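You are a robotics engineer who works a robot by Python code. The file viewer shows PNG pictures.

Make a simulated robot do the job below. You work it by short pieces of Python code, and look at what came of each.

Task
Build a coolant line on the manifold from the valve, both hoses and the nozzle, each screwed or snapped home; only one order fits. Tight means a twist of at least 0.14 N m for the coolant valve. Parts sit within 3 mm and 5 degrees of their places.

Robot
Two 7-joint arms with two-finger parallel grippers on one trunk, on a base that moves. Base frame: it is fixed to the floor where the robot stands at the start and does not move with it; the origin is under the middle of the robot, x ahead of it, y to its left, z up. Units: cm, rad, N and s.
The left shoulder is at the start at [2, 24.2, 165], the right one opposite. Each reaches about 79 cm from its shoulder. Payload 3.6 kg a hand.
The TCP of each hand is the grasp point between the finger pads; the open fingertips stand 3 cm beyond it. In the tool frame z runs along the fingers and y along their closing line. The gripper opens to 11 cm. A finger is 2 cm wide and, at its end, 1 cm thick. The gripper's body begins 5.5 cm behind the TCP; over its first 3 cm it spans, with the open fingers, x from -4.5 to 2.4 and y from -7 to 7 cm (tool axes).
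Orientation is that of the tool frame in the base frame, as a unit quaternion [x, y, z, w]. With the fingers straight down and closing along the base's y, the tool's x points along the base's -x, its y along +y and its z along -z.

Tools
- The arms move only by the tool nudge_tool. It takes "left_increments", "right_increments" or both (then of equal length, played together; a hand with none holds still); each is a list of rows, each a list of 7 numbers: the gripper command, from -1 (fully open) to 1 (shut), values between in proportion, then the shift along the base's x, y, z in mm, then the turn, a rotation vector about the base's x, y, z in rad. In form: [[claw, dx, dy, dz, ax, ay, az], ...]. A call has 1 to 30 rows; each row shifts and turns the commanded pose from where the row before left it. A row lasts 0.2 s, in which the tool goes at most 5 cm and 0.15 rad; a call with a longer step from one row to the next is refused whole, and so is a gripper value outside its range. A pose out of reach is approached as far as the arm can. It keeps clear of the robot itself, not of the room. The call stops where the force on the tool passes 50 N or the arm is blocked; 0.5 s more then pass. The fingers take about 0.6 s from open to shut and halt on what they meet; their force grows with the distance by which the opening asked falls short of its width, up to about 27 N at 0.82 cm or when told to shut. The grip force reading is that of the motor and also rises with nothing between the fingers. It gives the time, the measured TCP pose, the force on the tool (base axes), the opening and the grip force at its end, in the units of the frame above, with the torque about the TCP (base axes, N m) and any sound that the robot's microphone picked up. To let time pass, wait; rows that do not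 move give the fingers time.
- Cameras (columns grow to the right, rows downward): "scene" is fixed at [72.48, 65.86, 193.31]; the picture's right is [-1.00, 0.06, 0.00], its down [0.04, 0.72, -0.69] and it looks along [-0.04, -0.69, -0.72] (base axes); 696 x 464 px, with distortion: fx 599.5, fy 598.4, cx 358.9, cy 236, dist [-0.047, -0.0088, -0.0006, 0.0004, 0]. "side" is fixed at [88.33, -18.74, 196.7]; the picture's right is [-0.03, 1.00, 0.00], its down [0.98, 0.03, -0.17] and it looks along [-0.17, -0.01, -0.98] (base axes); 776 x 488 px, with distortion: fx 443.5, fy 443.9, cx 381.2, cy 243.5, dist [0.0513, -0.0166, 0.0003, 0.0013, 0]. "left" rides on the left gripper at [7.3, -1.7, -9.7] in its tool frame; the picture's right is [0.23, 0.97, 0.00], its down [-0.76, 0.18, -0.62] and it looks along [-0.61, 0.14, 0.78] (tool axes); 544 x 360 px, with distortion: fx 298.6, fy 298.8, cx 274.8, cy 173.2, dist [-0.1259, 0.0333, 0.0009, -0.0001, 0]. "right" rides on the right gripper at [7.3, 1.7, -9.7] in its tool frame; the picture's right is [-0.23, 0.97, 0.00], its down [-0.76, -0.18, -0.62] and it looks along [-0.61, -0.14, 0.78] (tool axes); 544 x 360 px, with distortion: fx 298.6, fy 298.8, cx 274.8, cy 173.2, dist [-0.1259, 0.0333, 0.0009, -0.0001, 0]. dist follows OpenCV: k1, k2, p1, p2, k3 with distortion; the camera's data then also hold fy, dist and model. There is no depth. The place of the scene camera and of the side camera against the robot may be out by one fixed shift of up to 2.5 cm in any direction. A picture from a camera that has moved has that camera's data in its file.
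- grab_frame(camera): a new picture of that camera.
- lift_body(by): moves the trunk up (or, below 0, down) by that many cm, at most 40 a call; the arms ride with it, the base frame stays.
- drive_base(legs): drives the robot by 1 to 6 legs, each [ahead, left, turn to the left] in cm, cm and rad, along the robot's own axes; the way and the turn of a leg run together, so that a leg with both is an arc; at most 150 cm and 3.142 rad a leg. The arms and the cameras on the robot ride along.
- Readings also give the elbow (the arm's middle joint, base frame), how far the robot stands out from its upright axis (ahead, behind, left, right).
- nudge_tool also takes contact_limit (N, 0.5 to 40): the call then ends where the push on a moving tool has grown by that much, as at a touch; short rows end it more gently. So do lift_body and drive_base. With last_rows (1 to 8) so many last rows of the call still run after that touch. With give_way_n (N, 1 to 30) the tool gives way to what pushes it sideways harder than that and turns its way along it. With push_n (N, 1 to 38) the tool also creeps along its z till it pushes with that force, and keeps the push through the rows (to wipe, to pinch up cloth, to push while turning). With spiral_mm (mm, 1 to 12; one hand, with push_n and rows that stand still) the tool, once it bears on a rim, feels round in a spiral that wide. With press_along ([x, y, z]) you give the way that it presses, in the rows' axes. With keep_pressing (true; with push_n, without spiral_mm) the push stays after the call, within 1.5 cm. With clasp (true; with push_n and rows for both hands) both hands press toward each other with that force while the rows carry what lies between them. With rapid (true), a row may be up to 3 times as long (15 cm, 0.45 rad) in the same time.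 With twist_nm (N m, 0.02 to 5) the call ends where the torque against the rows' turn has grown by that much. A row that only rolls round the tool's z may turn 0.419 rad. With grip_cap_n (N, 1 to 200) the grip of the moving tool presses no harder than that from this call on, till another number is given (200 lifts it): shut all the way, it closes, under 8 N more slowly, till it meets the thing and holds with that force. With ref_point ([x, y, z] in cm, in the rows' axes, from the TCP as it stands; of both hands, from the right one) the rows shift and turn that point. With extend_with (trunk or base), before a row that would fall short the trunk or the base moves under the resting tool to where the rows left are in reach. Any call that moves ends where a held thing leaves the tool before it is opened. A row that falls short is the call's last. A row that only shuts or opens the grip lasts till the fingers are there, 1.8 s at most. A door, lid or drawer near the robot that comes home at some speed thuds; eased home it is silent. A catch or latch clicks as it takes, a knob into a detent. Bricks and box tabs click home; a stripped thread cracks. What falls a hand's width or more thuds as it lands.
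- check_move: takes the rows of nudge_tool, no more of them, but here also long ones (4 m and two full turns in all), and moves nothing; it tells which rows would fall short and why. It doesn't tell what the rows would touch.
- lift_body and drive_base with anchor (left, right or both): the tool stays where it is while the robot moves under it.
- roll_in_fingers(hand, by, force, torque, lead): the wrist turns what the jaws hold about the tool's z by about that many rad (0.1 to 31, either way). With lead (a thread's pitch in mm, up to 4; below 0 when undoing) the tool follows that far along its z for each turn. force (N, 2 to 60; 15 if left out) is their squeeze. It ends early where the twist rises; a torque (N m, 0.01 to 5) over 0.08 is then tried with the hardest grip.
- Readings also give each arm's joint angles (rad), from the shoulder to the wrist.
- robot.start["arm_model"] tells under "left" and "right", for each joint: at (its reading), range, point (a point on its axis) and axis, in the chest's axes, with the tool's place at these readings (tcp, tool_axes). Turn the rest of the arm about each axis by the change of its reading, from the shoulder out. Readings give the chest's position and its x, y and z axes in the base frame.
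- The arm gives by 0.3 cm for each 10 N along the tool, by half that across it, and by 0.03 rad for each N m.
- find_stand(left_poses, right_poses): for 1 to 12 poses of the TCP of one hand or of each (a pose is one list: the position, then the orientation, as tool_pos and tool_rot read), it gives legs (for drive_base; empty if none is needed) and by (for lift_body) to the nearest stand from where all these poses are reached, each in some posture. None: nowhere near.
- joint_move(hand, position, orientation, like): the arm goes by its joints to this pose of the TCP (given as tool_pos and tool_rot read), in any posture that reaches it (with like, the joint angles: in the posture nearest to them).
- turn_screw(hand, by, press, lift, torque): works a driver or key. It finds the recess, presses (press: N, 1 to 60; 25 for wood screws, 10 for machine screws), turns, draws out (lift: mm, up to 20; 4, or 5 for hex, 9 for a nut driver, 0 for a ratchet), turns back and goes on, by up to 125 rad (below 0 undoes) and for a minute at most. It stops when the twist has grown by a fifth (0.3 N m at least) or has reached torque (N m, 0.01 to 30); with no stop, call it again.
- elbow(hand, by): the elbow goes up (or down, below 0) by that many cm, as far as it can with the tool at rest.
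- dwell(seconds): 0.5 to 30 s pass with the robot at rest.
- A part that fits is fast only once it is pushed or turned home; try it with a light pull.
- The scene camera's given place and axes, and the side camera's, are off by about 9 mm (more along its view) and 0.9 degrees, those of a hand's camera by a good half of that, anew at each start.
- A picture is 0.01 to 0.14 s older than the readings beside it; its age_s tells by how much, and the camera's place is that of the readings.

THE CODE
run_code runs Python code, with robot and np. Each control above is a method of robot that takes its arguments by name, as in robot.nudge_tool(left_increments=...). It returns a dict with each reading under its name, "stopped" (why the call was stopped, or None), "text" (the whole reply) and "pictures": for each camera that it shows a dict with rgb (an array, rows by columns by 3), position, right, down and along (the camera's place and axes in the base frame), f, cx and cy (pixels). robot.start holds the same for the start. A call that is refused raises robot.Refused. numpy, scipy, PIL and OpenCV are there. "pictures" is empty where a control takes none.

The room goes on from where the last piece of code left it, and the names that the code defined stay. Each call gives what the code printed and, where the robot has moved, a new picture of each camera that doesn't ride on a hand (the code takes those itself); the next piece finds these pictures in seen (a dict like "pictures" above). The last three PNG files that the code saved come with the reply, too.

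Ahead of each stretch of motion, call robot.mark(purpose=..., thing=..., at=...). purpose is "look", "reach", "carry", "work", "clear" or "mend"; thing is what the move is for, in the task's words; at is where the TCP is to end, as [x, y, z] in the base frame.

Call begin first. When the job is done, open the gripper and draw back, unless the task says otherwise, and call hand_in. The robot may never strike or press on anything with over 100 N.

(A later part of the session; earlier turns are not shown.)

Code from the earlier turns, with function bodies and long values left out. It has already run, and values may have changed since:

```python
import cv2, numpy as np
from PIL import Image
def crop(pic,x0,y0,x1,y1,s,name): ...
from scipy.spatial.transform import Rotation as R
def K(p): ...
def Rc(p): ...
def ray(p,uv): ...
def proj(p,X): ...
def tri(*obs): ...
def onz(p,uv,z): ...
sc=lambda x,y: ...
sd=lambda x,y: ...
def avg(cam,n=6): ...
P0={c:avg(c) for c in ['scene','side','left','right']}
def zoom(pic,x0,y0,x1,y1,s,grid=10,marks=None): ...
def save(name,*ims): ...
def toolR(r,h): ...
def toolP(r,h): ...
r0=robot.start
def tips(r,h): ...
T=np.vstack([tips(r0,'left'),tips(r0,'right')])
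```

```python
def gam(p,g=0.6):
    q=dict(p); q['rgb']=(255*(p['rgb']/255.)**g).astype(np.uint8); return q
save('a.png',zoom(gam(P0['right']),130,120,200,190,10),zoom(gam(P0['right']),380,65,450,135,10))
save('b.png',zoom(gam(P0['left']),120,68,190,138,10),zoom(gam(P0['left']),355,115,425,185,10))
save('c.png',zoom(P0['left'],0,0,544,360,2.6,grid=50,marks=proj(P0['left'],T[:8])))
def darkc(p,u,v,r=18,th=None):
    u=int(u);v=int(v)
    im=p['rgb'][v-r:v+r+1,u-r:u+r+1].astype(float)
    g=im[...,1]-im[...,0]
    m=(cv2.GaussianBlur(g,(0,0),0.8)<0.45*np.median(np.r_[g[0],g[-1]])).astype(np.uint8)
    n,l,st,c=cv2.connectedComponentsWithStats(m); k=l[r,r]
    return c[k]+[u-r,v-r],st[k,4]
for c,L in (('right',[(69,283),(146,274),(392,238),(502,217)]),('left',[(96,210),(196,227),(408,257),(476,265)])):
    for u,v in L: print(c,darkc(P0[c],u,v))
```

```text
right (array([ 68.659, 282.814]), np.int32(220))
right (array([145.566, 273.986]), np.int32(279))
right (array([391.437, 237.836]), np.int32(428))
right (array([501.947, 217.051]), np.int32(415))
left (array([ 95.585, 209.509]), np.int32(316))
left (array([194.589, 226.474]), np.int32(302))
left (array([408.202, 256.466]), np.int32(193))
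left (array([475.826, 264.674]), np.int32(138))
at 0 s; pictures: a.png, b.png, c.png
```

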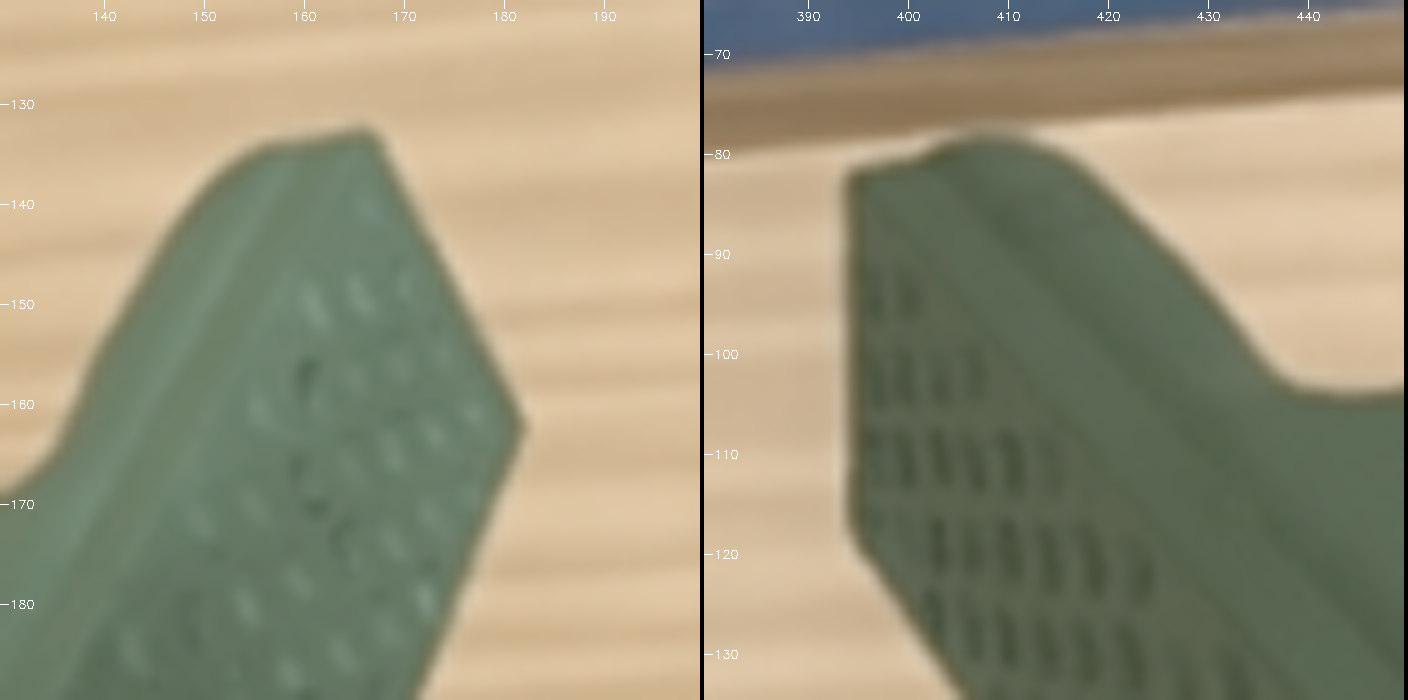

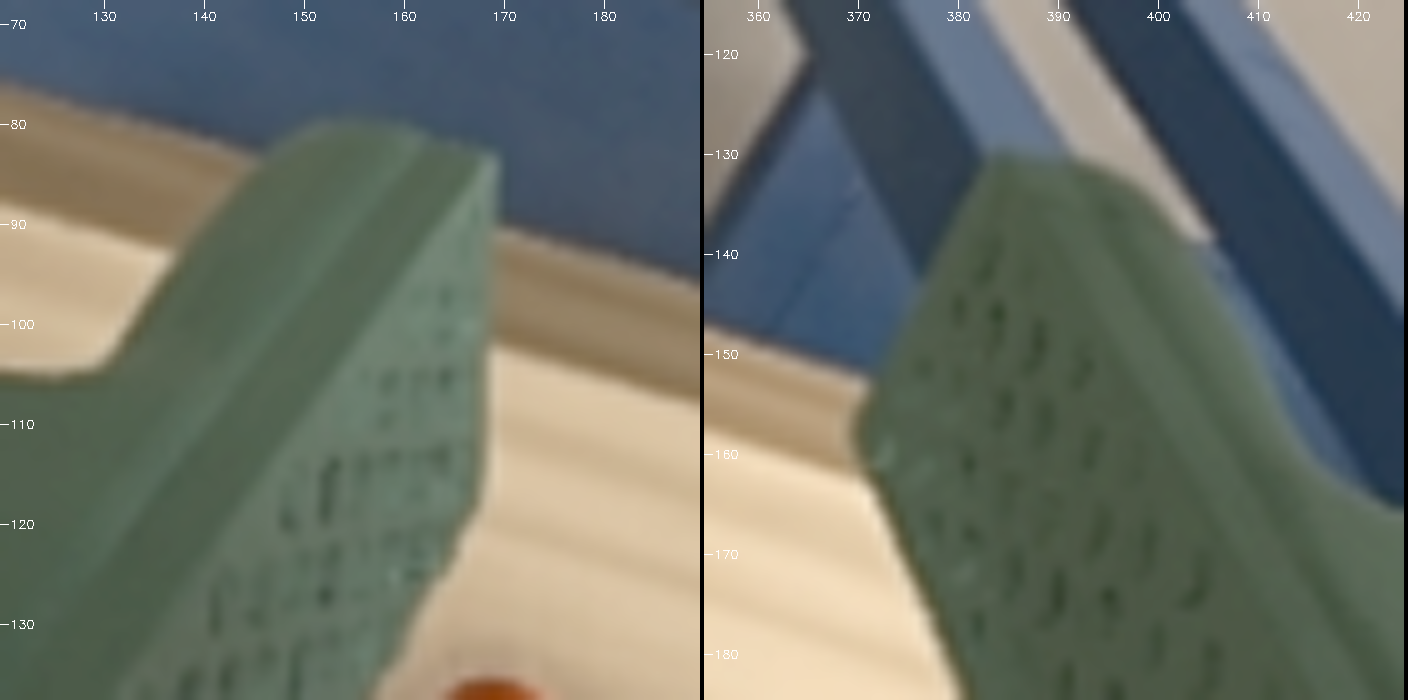

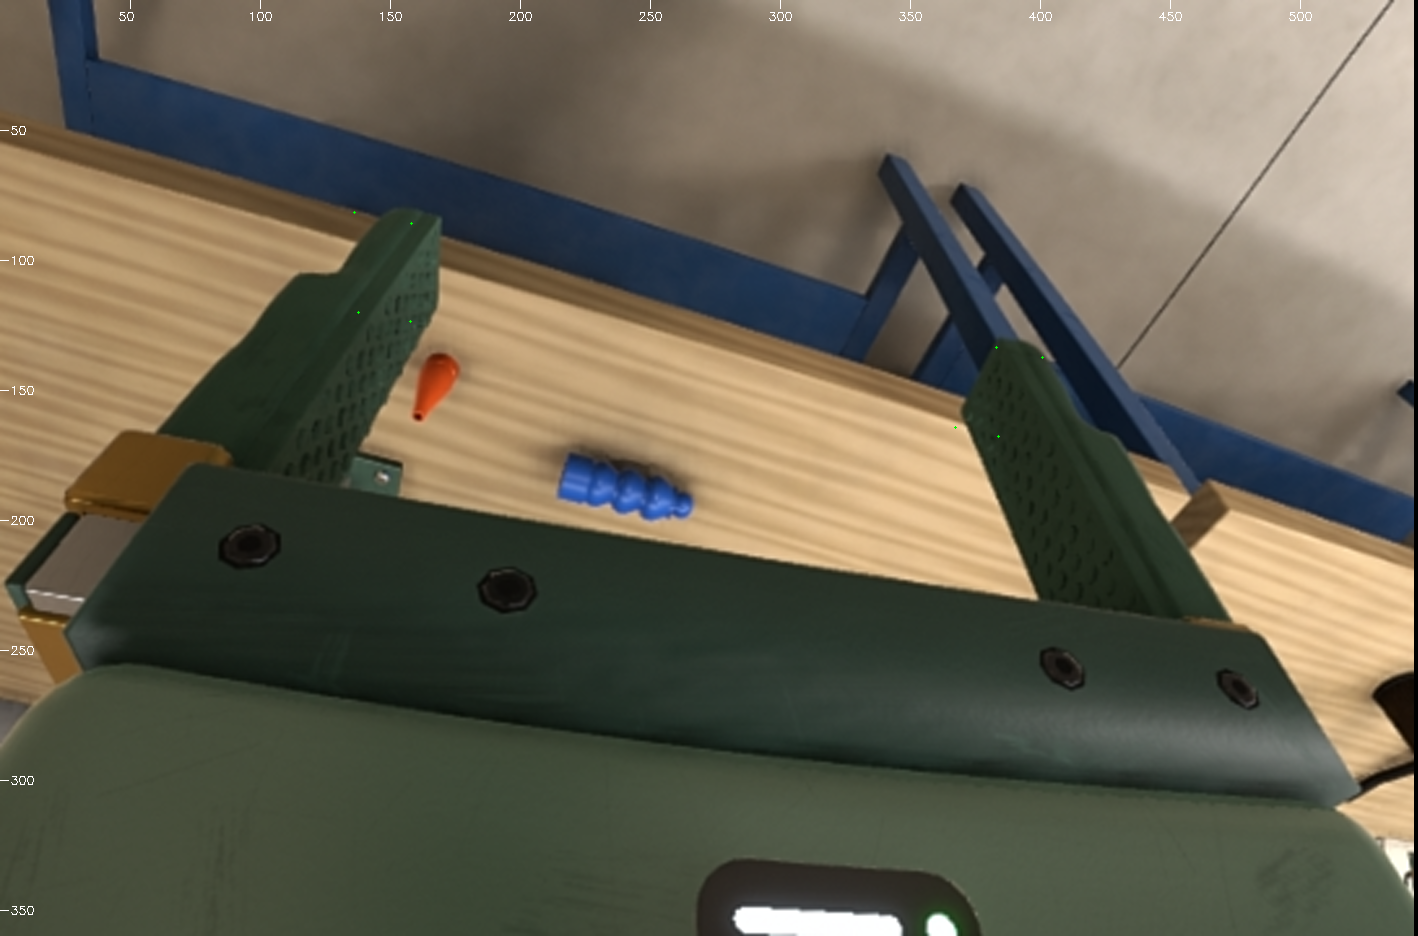

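```python
from scipy.optimize import least_squares
def mount(h):
    s=1 if h=='right' else -1
    al=np.array([-0.6064,-s*0.142,0.7823]);al/=np.linalg.norm(al)
    ri=np.cross(al,[0,0,1.]);ri/=np.linalg.norm(ri)
    return np.array([7.27,s*1.70,-9.72]),np.array([ri,np.cross(al,ri),al]).T
print(mount('right'))
def toolpic(h):
    t,M=mount(h);p=dict(P0[h]);p.update(position=t,right=M[:,0],down=M[:,1],along=M[:,2]);return p
def corr(p,c):
    M=Rc(p);U,_,Vt=np.linalg.svd(M);M=U@Vt;q=dict(p);q['position']=p['position']+M@c[:3];M2=M@R.from_rotvec(c[3:6]).as_matrix()
    q.update(right=M2[:,0],down=M2[:,1],along=M2[:,2]);return q
def tool_of(p,h):
    t,M=mount(h);Rt=Rc(p)@M.T;return p['position']-Rt@t,Rt
for h in('left','right'):print(tool_of(P0[h],h),toolP(r0,h))
PICS={'sc0':('scene',P0['scene']),'sd0':('side',P0['side']),'l0':('left',P0['left']),'r0':('right',P0['right'])}
OBS=[] # (pic,name,uv,sigma)
def ob(pic,sig=0.5,**kw):
    for k,v in kw.items():OBS.append((pic,k,np.array(v,float),sig))
def zc(x0,y0,s,ox=0): return lambda x,y:(x0+(x-ox+.5)/s-.5,y0+(y+.5)/s-.5)
a=zc(275,150,10);b=zc(310,265,10,804)
ob('sc0',vtop=a(571,389),hole=b(1105,224),pl1=b(957,113),pl2=b(1294,128),pl3=b(1271,541),pl4=b(909,526),m1=b(1013,134),m2=b(1212,142),m3=b(1200,320),m4=b(996,311),w1=a(492,481),w3=a(670,617),w4=a(476,606),ntop=sc(516,676))
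ob('sc0',1.0,tc1=(421,136))
a=zc(185,228,12);b=zc(360,188,9)
ob('sd0',vtop=a(974,199),w1=a(903,343),w2=a(945,112),w3=a(1187,146),w4=a(1146,377),hole=b(309,531),pl1=b(73,662),pl2=b(113,386),pl3=b(539,444),pl4=b(500,724),m1=b(204,603),m2=b(227,437),m3=b(416,464),m4=b(392,630),ntop=b(657,91))
ob('sd0',1.0,tc1=(165,142),tc2=(654.5,207.5),h1ball=b(1268,392))
a=zc(220,185,12);b=zc(355,110,7)
ob('r0',0.7,w2=a(180,206),w3=a(473,176),w4=a(518,375),w1=a(233,406),hole=b(332,557),pl2=b(90,386),pl1=b(75,601),pl4=b(479,559),m1=b(233,624),m2=b(247,503),m3=b(438,481),m4=b(414,601))
ob('r0',1.0,tc1=(49.5,127))
a=zc(130,125,8)
ob('l0',0.7,ntop=a(246,281),pl3=a(198,439))
ob('l0',1.0,h1ball=a(1058,555))
TOBS={'right':dict(tip=[(1,-1,(167.3,132)),(-1,-1,(182.3,162.4)),(1,1,(393.5,81.5)),(-1,1,(393.8,118))],scr=[(68.66,282.81),(145.57,273.99),(391.44,237.84),(501.95,217.05)]),
'left':dict(tip=[(1,-1,(169.6,83)),(-1,-1,(167.8,117.8)),(1,1,(383,129.3)),(-1,1,(369,157.8))],scr=[(95.59,209.51),(194.59,226.47),(408.2,256.47),(475.83,264.67)])}
# fingertips seen by the fixed cameras: (pic, hand pic, tool point, uv)
FOBS=[('sc0','r0',(0,6.4,3),(501.5,155.6)),('sc0','r0',(0,-5.5,3),(488.6,121.1)),('sc0','l0',(0,6.4,3),(555.3,316.8)),
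('sd0','r0',(-1,-6,3),(285.8,49.6)),('sd0','r0',(-1,6,3),(349.3,51.8)),('sd0','l0',(-1,-6,3),(479.8,61.3)),('sd0','l0',(-1,6,3),(541.3,62.4))]
CAMS=['scene','side','left','right']
LEVEL=[['pl1','pl2','pl3','pl4'],['m1','m2','m3','m4','hole'],['w1','w2','w3','w4'],['tc1','tc2']]
EXTRA=[]
PT={}
def BA(verbose=True):
    global C,PT,G,DP
    names=sorted({o[1] for o in OBS});hp=[k for k,v in PICS.items() if v[0] in('left','right')]
    X0=[]
    for n in names:
        oo=[(PICS[o[0]][1],o[2]) for o in OBS if o[1]==n]
        X0.append(PT[n] if n in PT else (tri(*oo)[0] if len(oo)>1 else onz(*oo[0],87)))
    g0=np.array([2.2,-6.2,2.6,4.7,0.9,3.0,5.5])
    x0=np.r_[np.zeros(27),g0,np.zeros(6*len(hp)),np.ravel(X0)]
    def unpack(x):
        return {c:x[6*i:6*i+6] for i,c in enumerate(CAMS)},x[24:27],x[27:34],dict(zip(hp,x[34:34+6*len(hp)].reshape(-1,6))),dict(zip(names,x[34+6*len(hp):].reshape(-1,3)))
    def f(x,lab=False):
        c,sh,g,dp,X=unpack(x);res=[];L=[]
        cp={k:corr(p,c[cam]+dp.get(k,0)) for k,(cam,p) in PICS.items()}
        for k,n,uv,s in OBS: res.append((proj(cp[k],X[n])[0]-uv)/s);L.append((k,n))
        for k,hk,tp,uv in FOBS:
            t,M=tool_of(PICS[hk][1],PICS[hk][0]);res.append((proj(cp[k],t+M@np.array(tp))[0]-uv)/0.8);L.append((k,hk))
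        for h,d in TOBS.items():
            q=corr(toolpic(h),c[h])
            for sx,sy,uv in d['tip']:res.append((proj(q,[sx*g[4],sy*g[6],g[5]])[0]-uv)/0.5);L.append((h,'tip'))
            for y,uv in zip([-g[3],-g[2],g[2],g[3]],d['scr']):res.append((proj(q,[g[0],y,g[1]])[0]-uv)/0.4);L.append((h,'scr'))
        for cam in CAMS:
            if cam in('scene','side'):res.append((Rc(P0[cam])@c[cam][:3]-sh)/0.7);res.append(c[cam][3:]/0.011)
            else:res.append(c[cam][:3]/0.35);res.append(c[cam][3:]/0.007)
            L+=[(cam,'t'),(cam,'r')]
        res.append(sh/1.4);L.append('sh');res.append((g-g0)/[.5,.5,.5,.5,.1,.07,.03]);L.append('g')
        for k in hp:res.append(dp[k]/[.07,.07,.07,.0012,.0012,.0012]);L.append(('dp',k))
        for l in LEVEL:
            z=np.array([X[n][2] for n in l if n in X]);res.append((z-z.mean())/0.02);L.append(l)
        for e in EXTRA:res.append(np.atleast_1d(e(X)));L.append('extra')
        return (res,L) if lab else np.concatenate(res)
    s=least_squares(f,x0,loss='soft_l1',f_scale=2,x_scale='jac')
    C,sh,G,DP,PT=unpack(s.x)
    sdv=unpack(np.sqrt(np.diag(np.linalg.pinv(s.jac.T@s.jac))))
    if verbose:
        print('cost',s.cost,'g',G,'sh',sh)
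        for c in CAMS:print(c,C[c][:3],C[c][3:]*1000,'+-',sdv[0][c][:3],sdv[0][c][3:]*1000)
        for n in names:print(n,PT[n],sdv[4][n].round(2))
        for r_,l in zip(*f(s.x,True)):
            if np.abs(r_).max()>2:print('big',l,r_)
BA()
```

```text
(array([ 7.27,  1.7 , -9.72]), array([[-0.228, -0.762, -0.606],
       [ 0.974, -0.178, -0.142],
       [ 0.   , -0.623,  0.782]]))
(array([ 34.601,   4.102, 117.263]), array([[-1.   , -0.   ,  0.   ],
       [-0.   ,  1.   ,  0.001],
       [-0.   ,  0.001, -1.   ]])) [ 34.46   3.9  117.25]
(array([ 35.748, -33.777, 121.067]), array([[-1.   ,  0.   , -0.   ],
       [ 0.   ,  1.   ,  0.001],
       [ 0.   ,  0.001, -1.   ]])) [ 35.66 -33.79 120.99]
cost 16.429948784011586 g [ 2.349 -6.339  2.468  4.499  0.95   3.002  5.507] sh [-1.079  0.137 -0.059]
scene [ 1.533  0.192 -1.139] [ 4.543  4.011 -7.26 ] +- [0.548 0.461 0.456] [3.542 4.434 3.746]
side [-0.656 -0.814  0.989] [-1.155 -4.638 -0.408] +- [0.563 0.613 0.33 ] [6.528 5.2   2.929]
left [-0.267  0.368 -0.552] [-7.463  7.823  0.195] +- [0.038 0.079 0.09 ] [4.419 2.323 1.297]
right [-0.23   0.345  0.236] [ 4.539 -0.484  8.81 ] +- [0.029 0.075 0.086] [4.247 1.931 1.193]
h1ball [64.197  8.809 87.499] [0.27 0.19 0.39]
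hole [ 69.448 -17.497  89.967] [0.18 0.11 0.23]
m1 [ 71.425 -20.206  89.965] [0.19 0.12 0.23]
m2 [ 66.95  -19.781  89.966] [0.18 0.11 0.23]
m3 [ 67.485 -14.697  89.965] [0.18 0.11 0.23]
m4 [ 71.941 -15.16   89.964] [0.19 0.12 0.23]
ntop [57.274 -8.471 91.348] [0.15 0.1  0.22]
pl1 [ 72.726 -23.792  86.577] [0.21 0.12 0.24]
pl2 [ 64.907 -22.978  86.576] [0.19 0.12 0.24]
pl3 [ 66.111 -11.062  86.576] [0.18 0.11 0.24]
pl4 [ 74.036 -11.946  86.577] [0.2  0.12 0.24]
tc1 [ 43.096 -77.7    85.772] [0.22 0.53 0.53]
tc2 [56.545 47.422 85.772] [0.38 0.46 0.53]
vtop [ 70.295 -47.795  92.479] [0.21 0.23 0.38]
w1 [ 72.444 -50.489  87.036] [0.23 0.19 0.29]
w2 [ 67.572 -49.973  87.037] [0.23 0.2  0.29]
w3 [ 68.056 -44.94   87.037] [0.21 0.17 0.29]
w4 [ 72.956 -45.479  87.037] [0.23 0.17 0.29]
at 0 s; pictures: none, as the robot has not moved
```

```python
def cp(k): return corr(PICS[k][1],C[PICS[k][0]]+DP.get(k,0))
a=zc(185,228,12);b=zc(360,188,9)
print('h1',onz(cp('sd0'),b(957,349),87.5),onz(cp('sd0'),b(1268,392),87.5),onz(cp('sd0'),b(1299,395),87.5))
print('h2',onz(cp('sd0'),a(135,770),87.2),onz(cp('sd0'),a(528,649),87.2),onz(cp('sd0'),a(556,640),87.2))
def Rtool(z,x):
    z=np.array(z,float);z/=np.linalg.norm(z);x=np.array(x,float);x-=z*(x@z);x/=np.linalg.norm(x);return np.array([x,np.cross(z,x),z]).T
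Z=np.array([0,0,1.])
def hv(deg): return np.array([np.cos(np.radians(deg)),np.sin(np.radians(deg)),0])
def Rdown(yaw,tilt=0):
    # fingers lean 'tilt' deg from straight down toward heading yaw; camera on the side opposite to the heading
    t=np.radians(tilt);h=hv(yaw);return Rtool(-np.cos(t)*Z+np.sin(t)*h,-np.cos(t)*h-np.sin(t)*Z)
def pose(p,M): return list(map(float,p))+list(map(float,R.from_matrix(M).as_quat()))
AM=r0['arm_model']
def fk(h,q):
    m=AM[h];M=np.eye(3);t=np.zeros(3);pts=[]
    for i in range(7):
        p=np.array(m['point'][i]);ax=np.array(m['axis'][i]);ax=ax/np.linalg.norm(ax)
        pts.append(M@p+t)
        Ri=cv2.Rodrigues(ax*(q[i]-m['at'][i]))[0]
        t=t+M@(p-Ri@p);M=M@Ri
    return M@np.array(m['tcp'])+t,M@np.array(m['tool_axes']).T,np.array(pts)
def ik(h,p,M,chest,yaw=0,q0=None):
    Rz=R.from_euler('z',yaw).as_matrix();p=Rz.T@(np.array(p)-chest);M=Rz.T@M
    rg=np.array(AM[h]['range']);q0=np.array(AM[h]['at']) if q0 is None else np.array(q0)
    q0=np.clip(q0,rg[:,0]+.06,rg[:,1]-.06)
    def f(q):
        t,A,_=fk(h,q);return np.r_[t-p,20*R.from_matrix(A@M.T).as_rotvec(),0.05*(q-q0)]
    s=least_squares(f,q0,bounds=(rg[:,0]+.05,rg[:,1]-.05));return s.x,np.linalg.norm(s.fun[:6]),Rz@fk(h,s.x)[2][3]+chest
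RP=[([70.3,-47.8,93.5],Rdown(-6)),([69.45,-17.5,96.5],Rdown(-6)),([80,-60,88.5],Rdown(107,-45)),([69.45,-17.5,107],Rdown(45,45))]
LP=[([63.7,5.5,89],Rdown(83,-45)),([69.45,-17.5,99],Rdown(-30,45)),([57.3,-8.5,89.3],Rdown(0)),([69.45,-17.5,114],Rdown(0))]
print(robot.find_stand(left_poses=[pose(*x) for x in LP],right_poses=[pose(*x) for x in RP])['text'])
for ch in ([28,-22,135],[30,-25,130],[30,-25,140]):
  print(ch)
  for h,L in(('right',RP),('left',LP)):
    for p,M in L: print(h,*ik(h,p,M,np.array(ch),-0.107))
```

```text
h1 [63.269  0.345 87.5  ] [64.2    8.858 87.5  ] [64.256  9.702 87.5  ]
h2 [ 81.651 -65.167  87.2  ] [ 78.967 -57.525  87.2  ] [ 78.766 -56.977  87.2  ]
legs: [[22.5, -22.5, 0.0]]
by: -50.0
[28, -22, 135]
right [ 0.5    0.335 -0.542  1.467  1.287 -2.173  1.233] 0.0001362701883747178 [ 42.898 -56.788 109.949]
right [ 0.639 -0.334 -0.759  1.074  0.989 -2.178  1.594] 0.0003141772378741479 [ 47.442 -36.167 113.17 ]
right [ 0.88   0.213 -1.256  0.625  0.648 -1.509 -0.783] 0.0011716975541351748 [ 51.351 -52.699 115.929]
right [ 0.489  0.061 -0.882  1.862  0.818 -1.57   0.613] 0.00018980454177874664 [ 43.647 -47.608 108.291]
left [-0.001  0.476  0.104  1.424  1.91  -2.002  2.051] 0.00022820100112749795 [ 36.956  16.011 107.419]
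left [ 0.175  0.42  -0.734  2.05   0.491 -1.366  0.861] 0.0002969607798894364 [ 40.895  11.962 106.564]
left [-0.104  0.156 -0.378  1.979  0.95  -2.3    1.37 ] 0.0001097680432608949 [ 32.425   5.653 103.917]
left [ 1.214  0.431 -1.194  1.809  2.175 -2.353  2.261] 0.0004785702822053883 [ 61.497   9.377 125.731]
[30, -25, 130]
right [ 0.556  0.402 -0.659  1.674  1.556 -2.38   1.574] 0.000283316003822539 [ 45.621 -61.594 106.267]
right [ 0.704 -0.351 -0.868  1.179  1.252 -2.392  1.884] 0.00039854120783768655 [ 50.536 -38.588 109.517]
right [ 0.844  0.354 -1.201  1.075  0.807 -1.921 -0.584] 0.00045664411021122657 [ 51.631 -59.912 110.742]
right [ 0.553 -0.036 -0.916  1.93   0.875 -1.787  0.794] 0.00014568372173380783 [ 47.474 -47.7   104.5  ]
left [-0.121  0.666  0.108  1.605  2.097 -1.963  2.138] 0.0002579064826648292 [ 36.552  18.256 105.5  ]
left [ 0.107  0.454 -0.601  2.268  0.641 -1.569  0.862] 0.000283512496896077 [ 41.275  10.405 101.684]
left [-0.218 -0.064 -0.138  2.206  1.012 -2.658  1.299] 0.00028400428559222486 [30.404 -3.127 99.022]
left [ 0.299 -0.351 -0.26   2.165  0.809 -2.812  1.358] 11.392224557388804 [ 44.498 -13.734 103.11 ]
[30, -25, 140]
right [ 0.422  0.283 -0.59   1.419  1.12  -2.002  1.169] 0.00012069535540445779 [ 43.184 -57.911 113.281]
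right [ 0.668 -0.351 -0.962  0.889  0.966 -1.886  1.554] 0.0006119675515118803 [ 49.601 -38.33  118.724]
right [ 0.852 -0.015 -1.293  0.22   0.524 -1.245 -0.81 ] 0.02543399588555222 [ 53.556 -48.511 120.119]
right [ 0.422  0.037 -0.985  1.769  0.644 -1.398  0.599] 0.00024691338413691306 [ 43.702 -49.485 112.166]
left [ 0.007  0.403  0.226  1.22   1.805 -2.029  1.832] 0.0002011475283731034 [ 38.93   11.275 111.592]
left [ 0.08   0.528 -0.763  2.001  0.365 -1.132  0.851] 0.0003578496435380272 [ 40.328  12.288 112.311]
left [-0.163  0.31  -0.432  1.898  0.855 -1.973  1.251] 0.00013061587660563825 [ 33.162   7.405 109.907]
left [ 0.235 -0.351 -0.187  2.011  0.856 -2.812  1.368] 5.847193368403619 [ 42.85  -13.361 112.389]
at 0 s; pictures: scene, side
```

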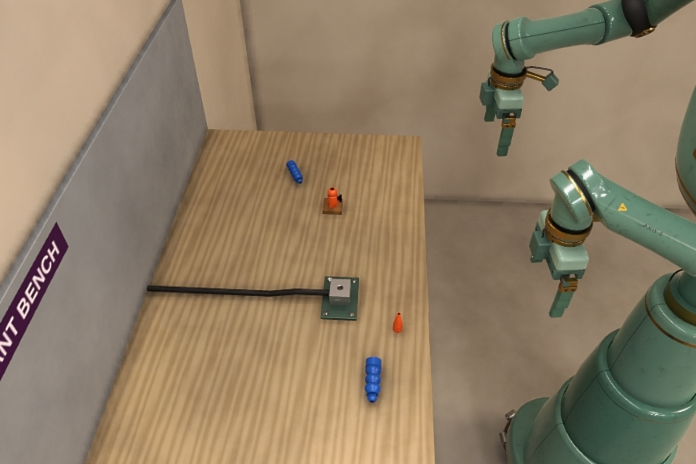

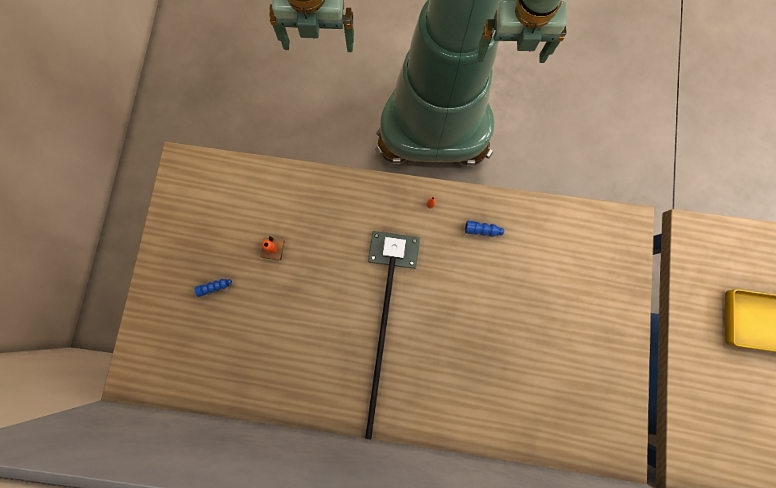

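```python
o,d=ray(cp('sc0'),(677,150));print('torso front',o+d*(0-o[1])/d[1])
o,d=ray(cp('sc0'),(645,300));print('column front',o+d*(0-o[1])/d[1])
o,d=ray(cp('sc0'),(595,355));print('column front',o+d*(0-o[1])/d[1])
LP[3]=([68.5,-17,114],Rdown(-25,25));LP[2]=([56.5,-8.3,89.3],Rdown(-25,25))
for ch in ([27,-21,135],[27,-21,138]):
  print(ch)
  for h,L in(('right',RP+[([62.7,-54.8,104],Rdown(0))]),('left',LP+[([61.5,-17,100.3],Rdown(0))])):
    for p,M in L: print(h,*ik(h,p,M,np.array(ch),0))
print(robot.check_move(left_increments=[[-1,0,0,130,0,0,0]],right_increments=[[-1,0,0,130,0,0,0]])['text'])
```

```text
torso front [ 19.424   0.    140.207]
column front [ 11.037   0.    103.524]
column front [15.302  0.    84.617]
[27, -21, 135]
right [ 0.432  0.462 -0.475  1.541  1.342 -2.153  1.266] 0.0001190515323709977 [ 43.253 -57.868 110.214]
right [ 0.606 -0.223 -0.691  1.204  1.05  -2.266  1.668] 0.0002665770684322328 [ 47.901 -36.445 111.635]
right [ 0.822  0.391 -1.195  0.792  0.688 -1.585 -0.723] 0.0007594020880369762 [ 51.57  -54.523 115.464]
right [ 0.457  0.162 -0.805  1.94   0.828 -1.589  0.655] 0.0001851572720193258 [ 44.526 -48.103 107.996]
right [ 0.392  0.97  -0.495  2.012  1.841 -2.214  1.438] 0.00024046815526187608 [ 38.508 -70.097 118.649]
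left [ 0.181  0.391 -0.008  1.302  1.848 -2.059  2.061] 0.0002306539863256085 [ 37.022  15.049 107.156]
left [ 0.283  0.31  -0.808  1.921  0.522 -1.346  0.781] 0.0002845542585307725 [ 39.363  10.7   106.43 ]
left [-0.039  0.511 -0.768  2.062  0.579 -1.501  0.897] 0.0002848626649926274 [ 29.955  16.698 106.759]
left [ 0.725  0.175 -0.765  2.034  1.583 -2.592  1.648] 0.0005010810577332791 [ 51.131   6.641 113.146]
left [ 0.628  0.214 -0.999  1.824  1.695 -2.535  2.159] 0.0005481912926234885 [ 48.46    7.439 110.861]
[27, -21, 138]
right [ 0.411  0.435 -0.48   1.458  1.235 -2.029  1.161] 9.923410056885147e-05 [ 42.872 -57.065 112.607]
right [ 0.602 -0.212 -0.727  1.12   0.974 -2.107  1.577] 0.0002816397665165371 [ 47.805 -36.701 114.464]
right [ 0.832  0.279 -1.234  0.54   0.62  -1.394 -0.783] 0.0015118919368264743 [ 52.344 -51.091 118.035]
right [ 0.419  0.178 -0.826  1.887  0.76  -1.47   0.596] 0.0002188208043877677 [ 43.411 -48.55  110.435]
right [ 0.306  0.899 -0.445  1.966  1.725 -2.186  1.36 ] 0.00018149053843102774 [ 37.615 -68.793 119.377]
left [ 0.208  0.308  0.074  1.172  1.728 -2.063  1.94 ] 0.00020439052964561812 [ 37.928  12.842 109.587]
left [ 0.275  0.324 -0.848  1.84   0.456 -1.222  0.772] 0.00030886930733982235 [ 39.044  11.048 109.409]
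left [-0.028  0.513 -0.811  1.96   0.514 -1.374  0.876] 0.0003016125422196351 [ 30.188  16.665 109.752]
left [ 0.377 -0.219 -0.425  2.015  1.096 -2.696  1.145] 0.0002944033423065886 [ 42.555  -4.757 110.933]
left [ 0.134 -0.351 -0.356  1.766  0.824 -2.678  1.414] 0.00023278580307929534 [ 35.536  -8.502 109.706]
every row is in reach
at 0 s; pictures: scene, side
```

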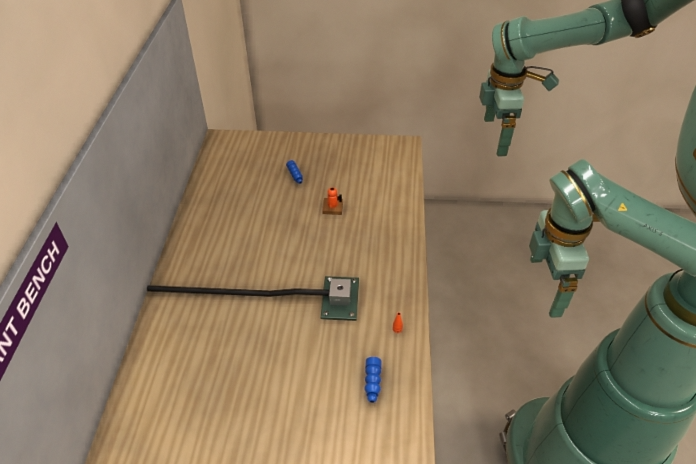

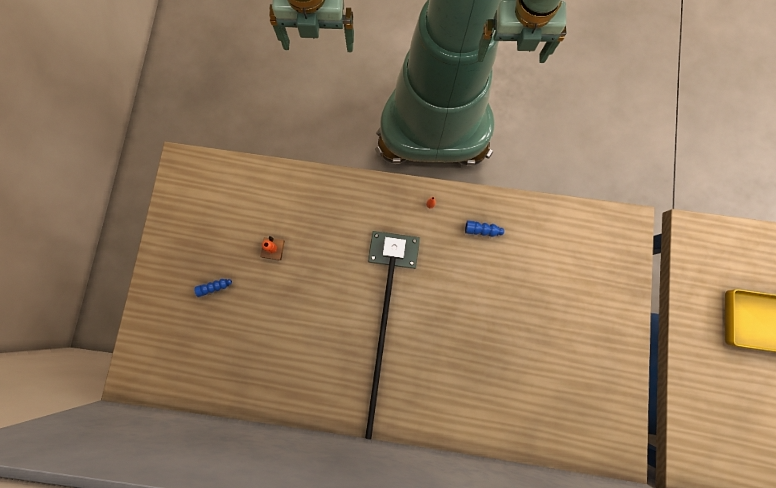

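```python
robot.mark(purpose='reach',thing='coolant valve',at=[61.7,-54.8,121])
r=robot.drive_base(legs=[[26,-21,0]]);print(r['text'])
def snap(cam,key,n=5):
    p=avg(cam,n);PICS[key]=(cam,p);return p
snap('left','l1');snap('right','r1')
allp=lambda:np.array(list(PT.values()))
def vis(k,X):
    q=cp(k);X=np.atleast_2d(X);c=(X-q['position'])@Rc(q);ok=(c[:,2]>1)&(np.hypot(c[:,0],c[:,1])<1.3*c[:,2]);return proj(q,X[ok]) if ok.any() else None
save('a.png',zoom(PICS['l1'][1],0,0,544,360,2.5,grid=50,marks=vis('l1',allp())))
save('b.png',zoom(PICS['r1'][1],0,0,544,360,2.5,grid=50,marks=vis('r1',allp())))
```

```text
time_s: 3.2
left_tool_pos: [61.01, -16.69, 117.16]
left_tool_rot: [0.003, 1.0, 0.0, -0.001]
left_wrist_force: [1.1, -1.0, 0.4]
left_wrist_torque: [0.01, 0.0, 0.02]
left_width: 11.01
left_grip_force: 0.0
left_joint angles: [0.215, -0.061, -0.611, 1.496, 0.799, -2.114, 1.346]
left_elbow: [37.35, 0.19, 135.33]
right_tool_pos: [61.59, -54.5, 120.88]
right_tool_rot: [0.005, 1.0, 0.0, -0.001]
right_wrist_force: [0.6, 1.2, 0.1]
right_wrist_torque: [-0.02, 0.0, 0.04]
right_width: 10.99
right_grip_force: 0.0
right_joint angles: [0.145, 0.688, -0.367, 1.749, 1.346, -1.981, 1.049]
right_elbow: [34.22, -63.61, 140.79]
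trunk travel left (down, up): [-76.3, 0.0]
robot x, y, heading: [26.05, -20.13, -0.008]
stands out: [41.6, 30.5, 30.1, 50.9]
chest position: [26.34, -20.37, 164.9]
chest axes: [[1.0, -0.0079, -0.0003], [0.0079, 1.0, 0.0005], [0.0003, -0.0005, 1.0]]
at 3 s; pictures: scene, side, a.png, b.png
```

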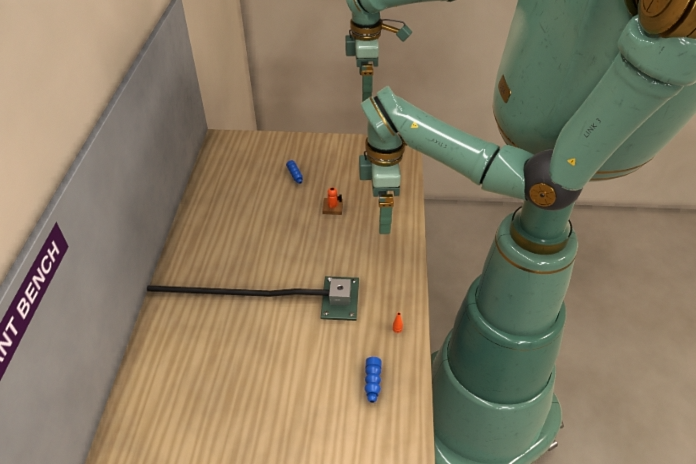

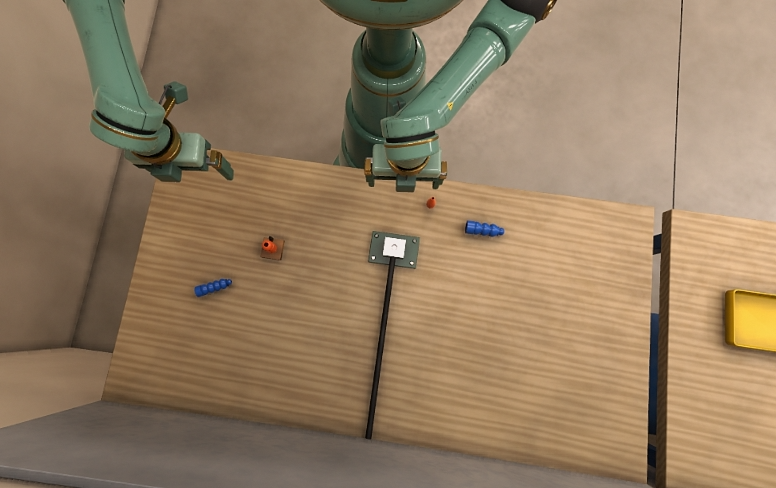

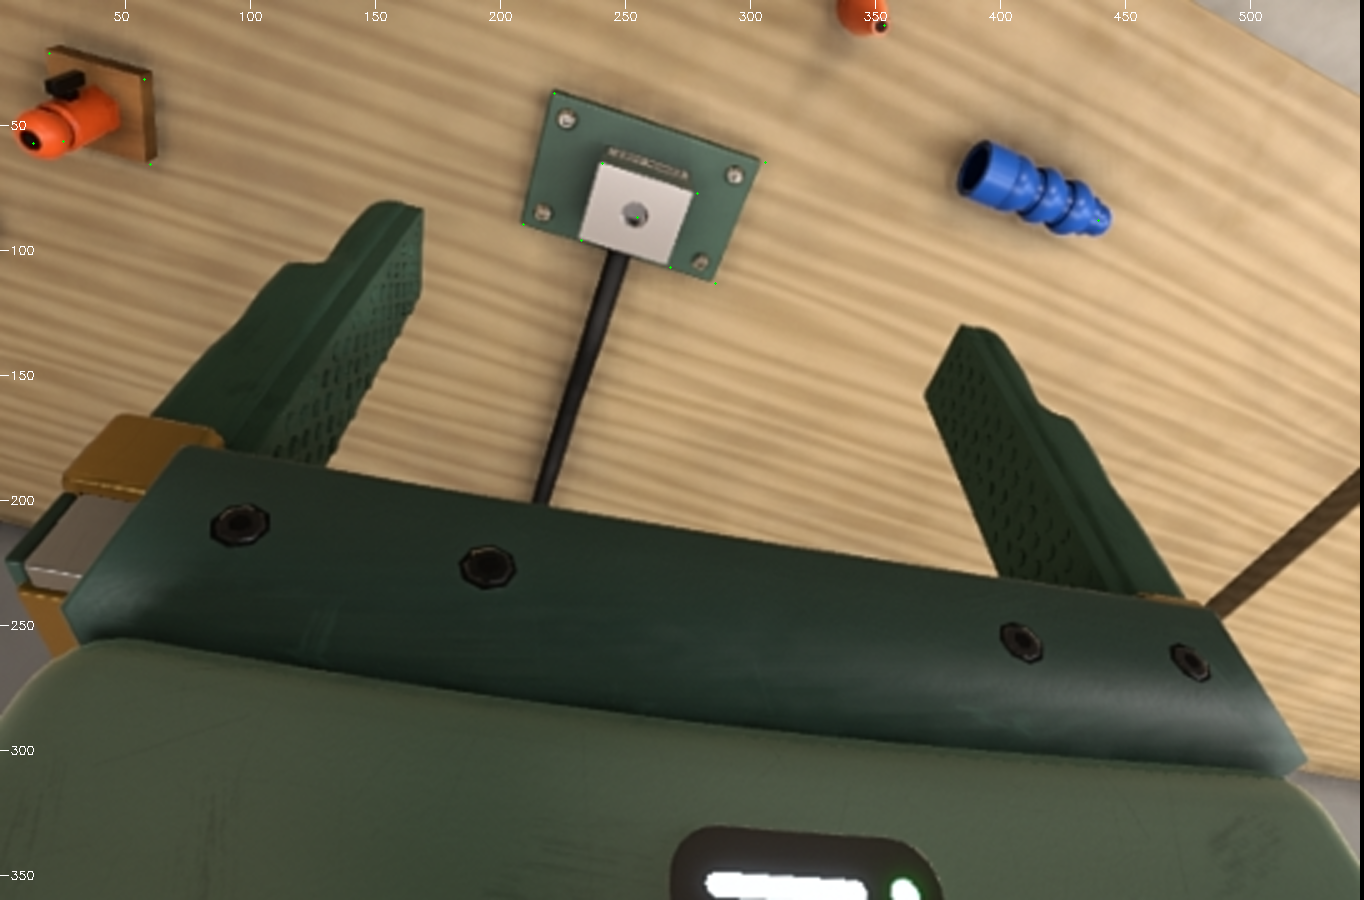

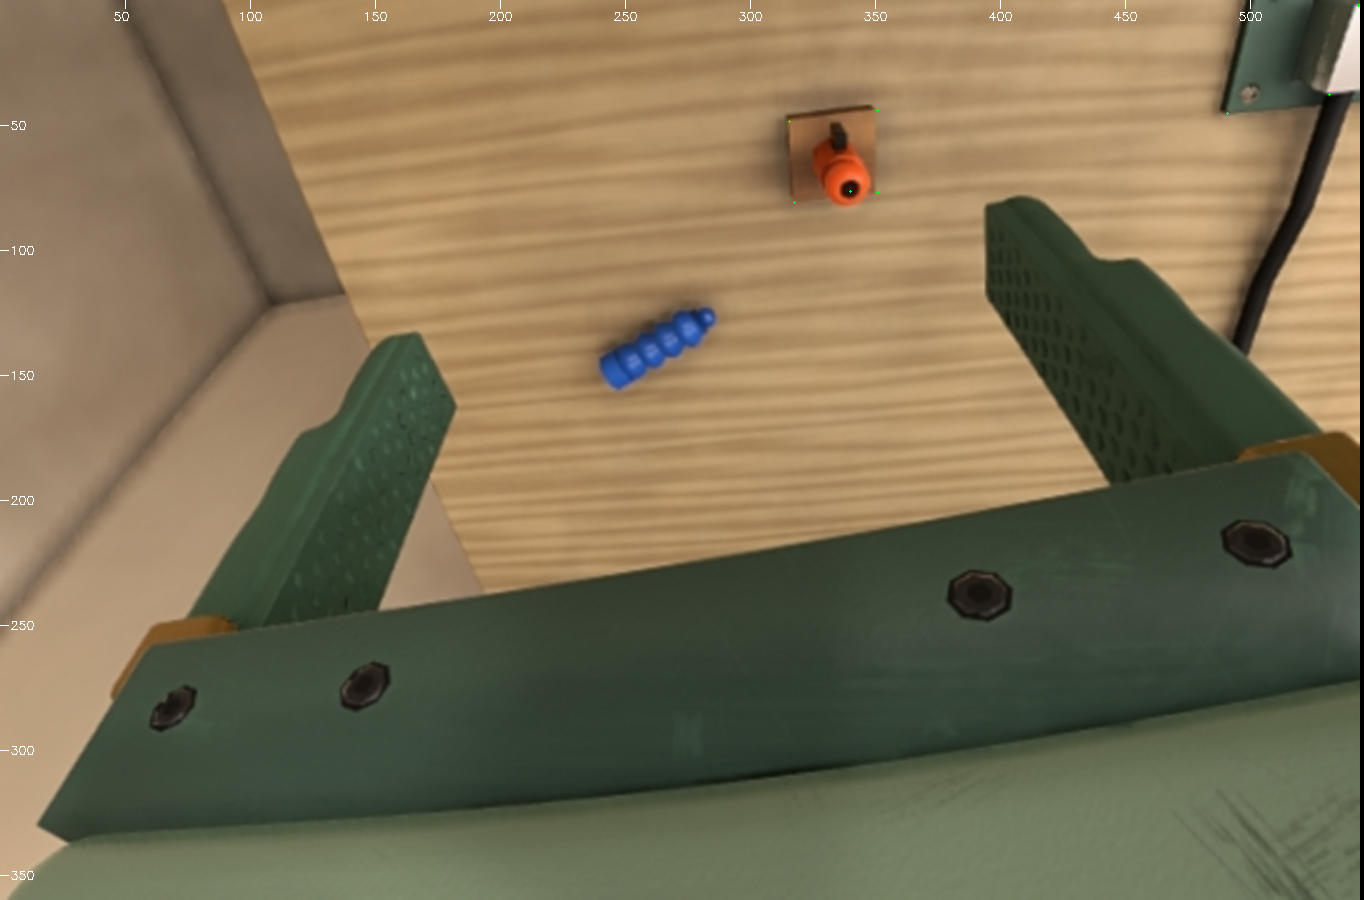

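```python
save('a.png',zoom(PICS['l1'][1],200,25,315,120,10))
save('b.png',zoom(PICS['l1'][1],0,10,72,75,10),zoom(PICS['r1'][1],305,32,360,92,10))
save('c.png',zoom(PICS['l1'][1],325,0,455,105,7),zoom(PICS['r1'][1],480,0,544,55,7))
```

```text
at 3 s; pictures: a.png, b.png, c.png
```

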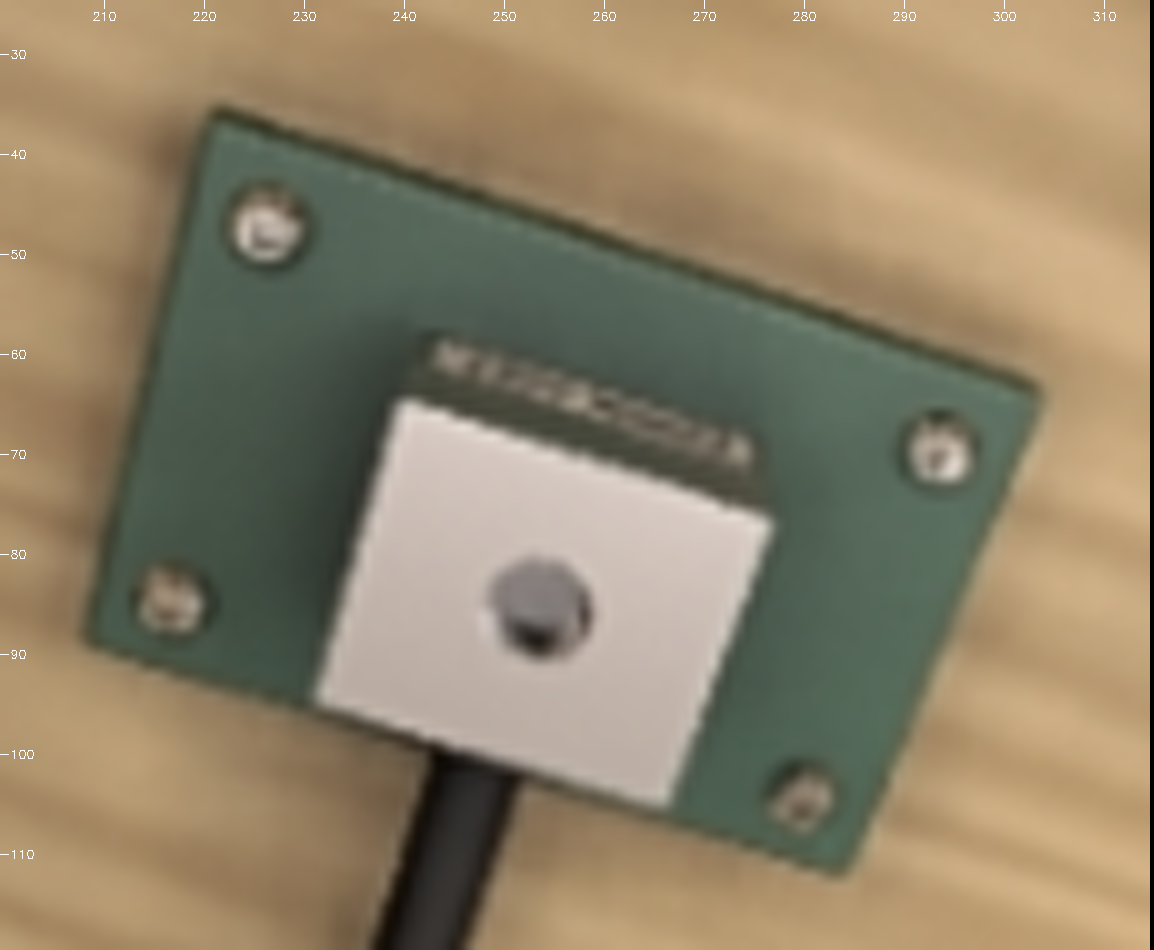

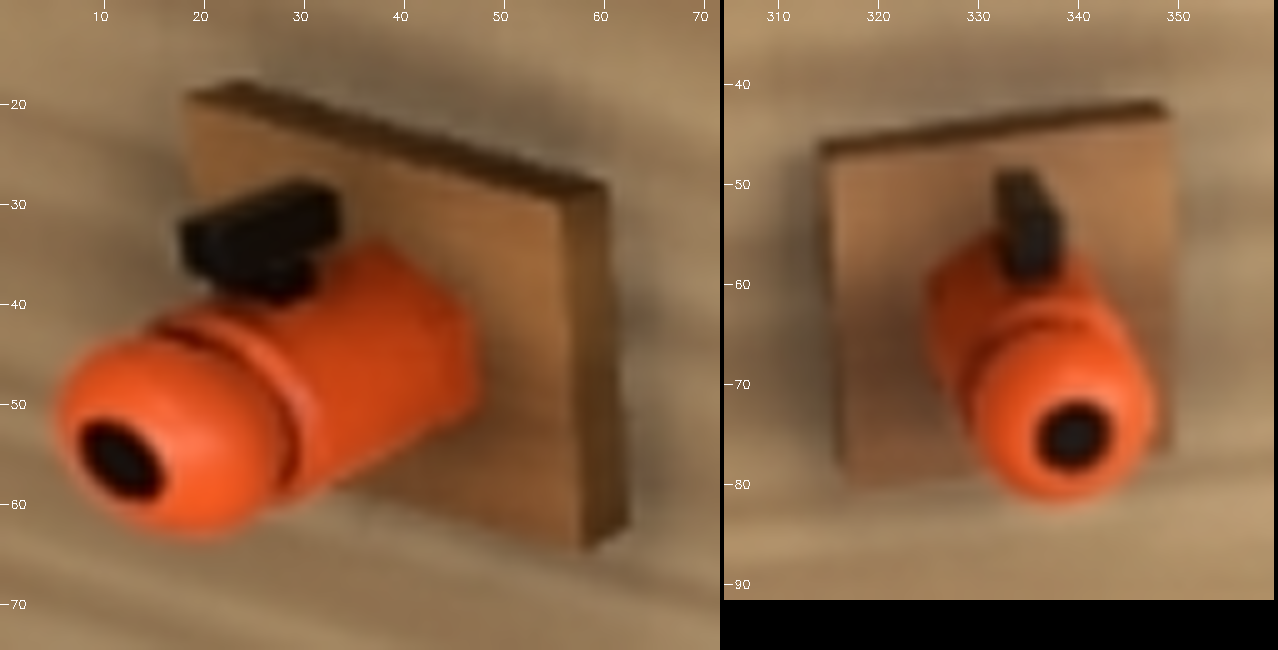

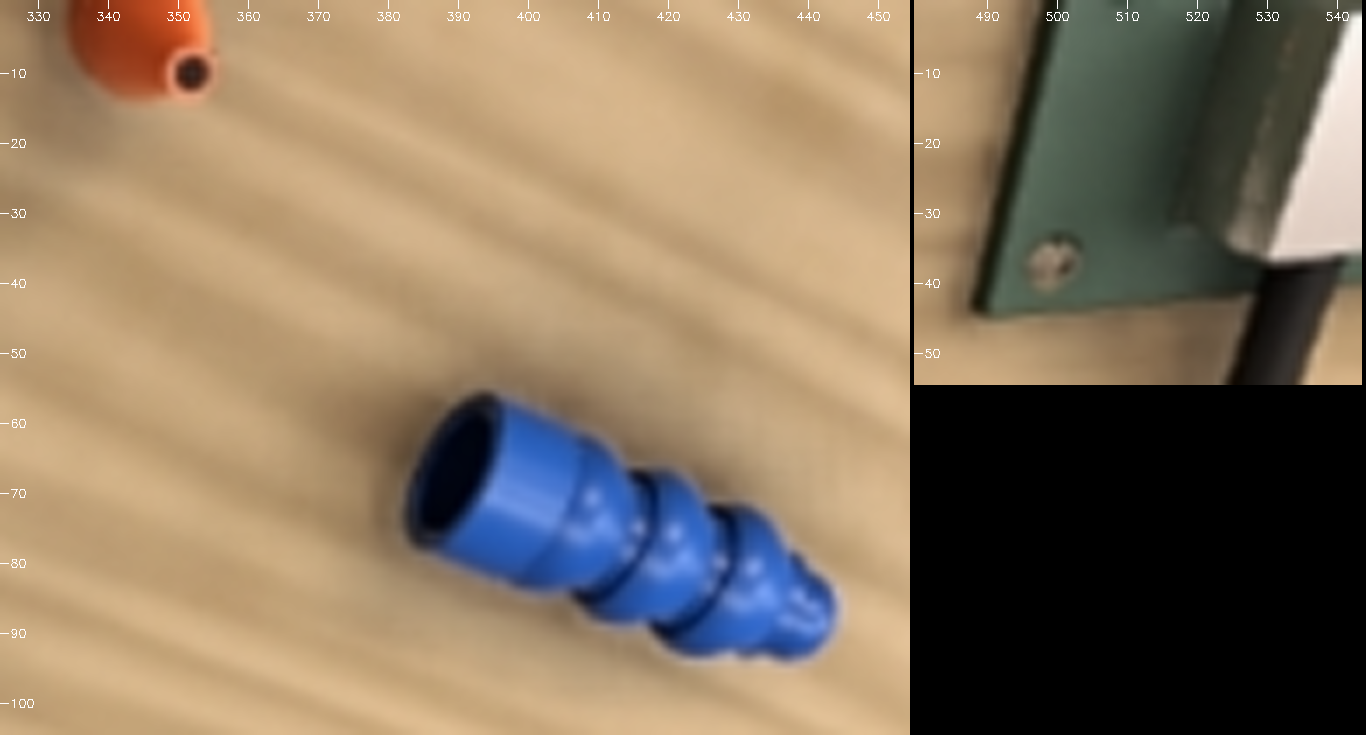

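```python
a=zc(200,25,10)
ob('l1',hole=a(540,609),pl2=a(211,118),pl3=a(1046,398),pl4=a(840,882),pl1=a(88,641),m2=a(397,396),m3=a(775,520),m4=a(666,809),m1=a(313,702))
a=zc(0,10,10);b=zc(305,32,10,724)
ob('l1',0.7,vtop=a(121,461),w2=a(179,95),w3=a(560,203),w4=a(584,552))
ob('r1',vtop=b(1074,437),w2=b(828,159),w3=b(1177,117),w4=b(1176,450),w1=b(843,488))
a=zc(325,0,7);b=zc(480,0,7,914)
ob('l1',ntop=a(191,73));ob('l1',0.8,h1ball=a(790,611));ob('r1',0.7,pl1=b(988,318),m1=b(1267,263))
BA()
robot.mark(purpose='reach',thing='coolant valve',at=[61.6,-54.5,104.9])
r=robot.lift_body(by=-14,anchor='both');print(r['text'])
```

```text
cost 21.393335781837365 g [ 2.311 -6.334  2.485  4.529  0.95   2.995  5.51 ] sh [-0.945  0.085 -0.105]
scene [ 1.296  0.255 -1.111] [ 5.04   6.009 -6.864] +- [0.481 0.421 0.365] [3.16  3.65  3.196]
side [-0.793 -0.745  1.023] [-0.278 -4.021  1.812] +- [0.466 0.563 0.217] [5.598 4.254 2.261]
left [-0.295  0.39  -0.566] [-6.551  9.557  0.212] +- [0.034 0.063 0.085] [3.513 2.038 1.111]
right [-0.211  0.368  0.225] [ 5.85  -1.66   8.738] +- [0.025 0.061 0.082] [3.309 1.652 1.083]
h1ball [64.168  8.782 87.37 ] [0.17 0.18 0.29]
hole [ 69.392 -17.543  89.865] [0.12 0.08 0.16]
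m1 [ 71.366 -20.289  89.862] [0.12 0.08 0.16]
m2 [ 66.923 -19.847  89.865] [0.11 0.08 0.16]
m3 [ 67.473 -14.763  89.865] [0.12 0.08 0.16]
m4 [ 71.888 -15.257  89.862] [0.13 0.08 0.16]
ntop [57.305 -8.517 91.283] [0.11 0.08 0.16]
pl1 [ 72.669 -23.823  86.503] [0.13 0.08 0.17]
pl2 [ 64.88  -23.006  86.503] [0.12 0.08 0.17]
pl3 [ 66.113 -11.132  86.502] [0.12 0.09 0.17]
pl4 [ 74.043 -12.071  86.503] [0.14 0.09 0.17]
tc1 [ 42.963 -77.681  85.845] [0.18 0.4  0.44]
tc2 [56.69  47.33  85.845] [0.35 0.43 0.44]
vtop [ 70.192 -47.832  92.443] [0.12 0.09 0.19]
w1 [ 72.343 -50.602  87.004] [0.14 0.1  0.19]
w2 [ 67.426 -50.028  87.007] [0.13 0.09 0.19]
w3 [ 67.959 -45.03   87.006] [0.13 0.09 0.19]
w4 [ 72.894 -45.587  87.006] [0.14 0.09 0.19]
time_s: 4.2
left_tool_pos: [60.86, -16.65, 117.15]
left_tool_rot: [0.003, 1.0, -0.001, 0.0]
left_wrist_force: [-1.2, 0.5, -0.6]
left_wrist_torque: [-0.02, -0.03, -0.01]
left_width: 11.01
left_grip_force: 0.1
left_joint angles: [0.202, -0.087, -0.576, 1.566, 0.834, -2.231, 1.386]
left_elbow: [37.11, -0.63, 133.05]
left hand out of reach, approached as far as the arm can: row 1
right_tool_pos: [61.52, -54.34, 120.89]
right_tool_rot: [0.005, 1.0, 0.0, -0.001]
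right_wrist_force: [-0.1, -0.8, 0.1]
right_wrist_torque: [0.0, -0.02, 0.01]
right_width: 10.99
right_grip_force: 0.2
right_joint angles: [0.161, 0.719, -0.365, 1.805, 1.417, -2.047, 1.117]
right_elbow: [34.39, -64.07, 139.45]
trunk travel left (down, up): [-74.2, 2.1]
robot x, y, heading: [26.02, -20.11, -0.008]
stands out: [41.4, 30.4, 30.0, 51.7]
chest position: [26.23, -20.25, 162.87]
chest axes: [[1.0, -0.0079, -0.0002], [0.0079, 1.0, 0.0001], [0.0002, -0.0001, 1.0]]
at 4 s; pictures: scene, side
```

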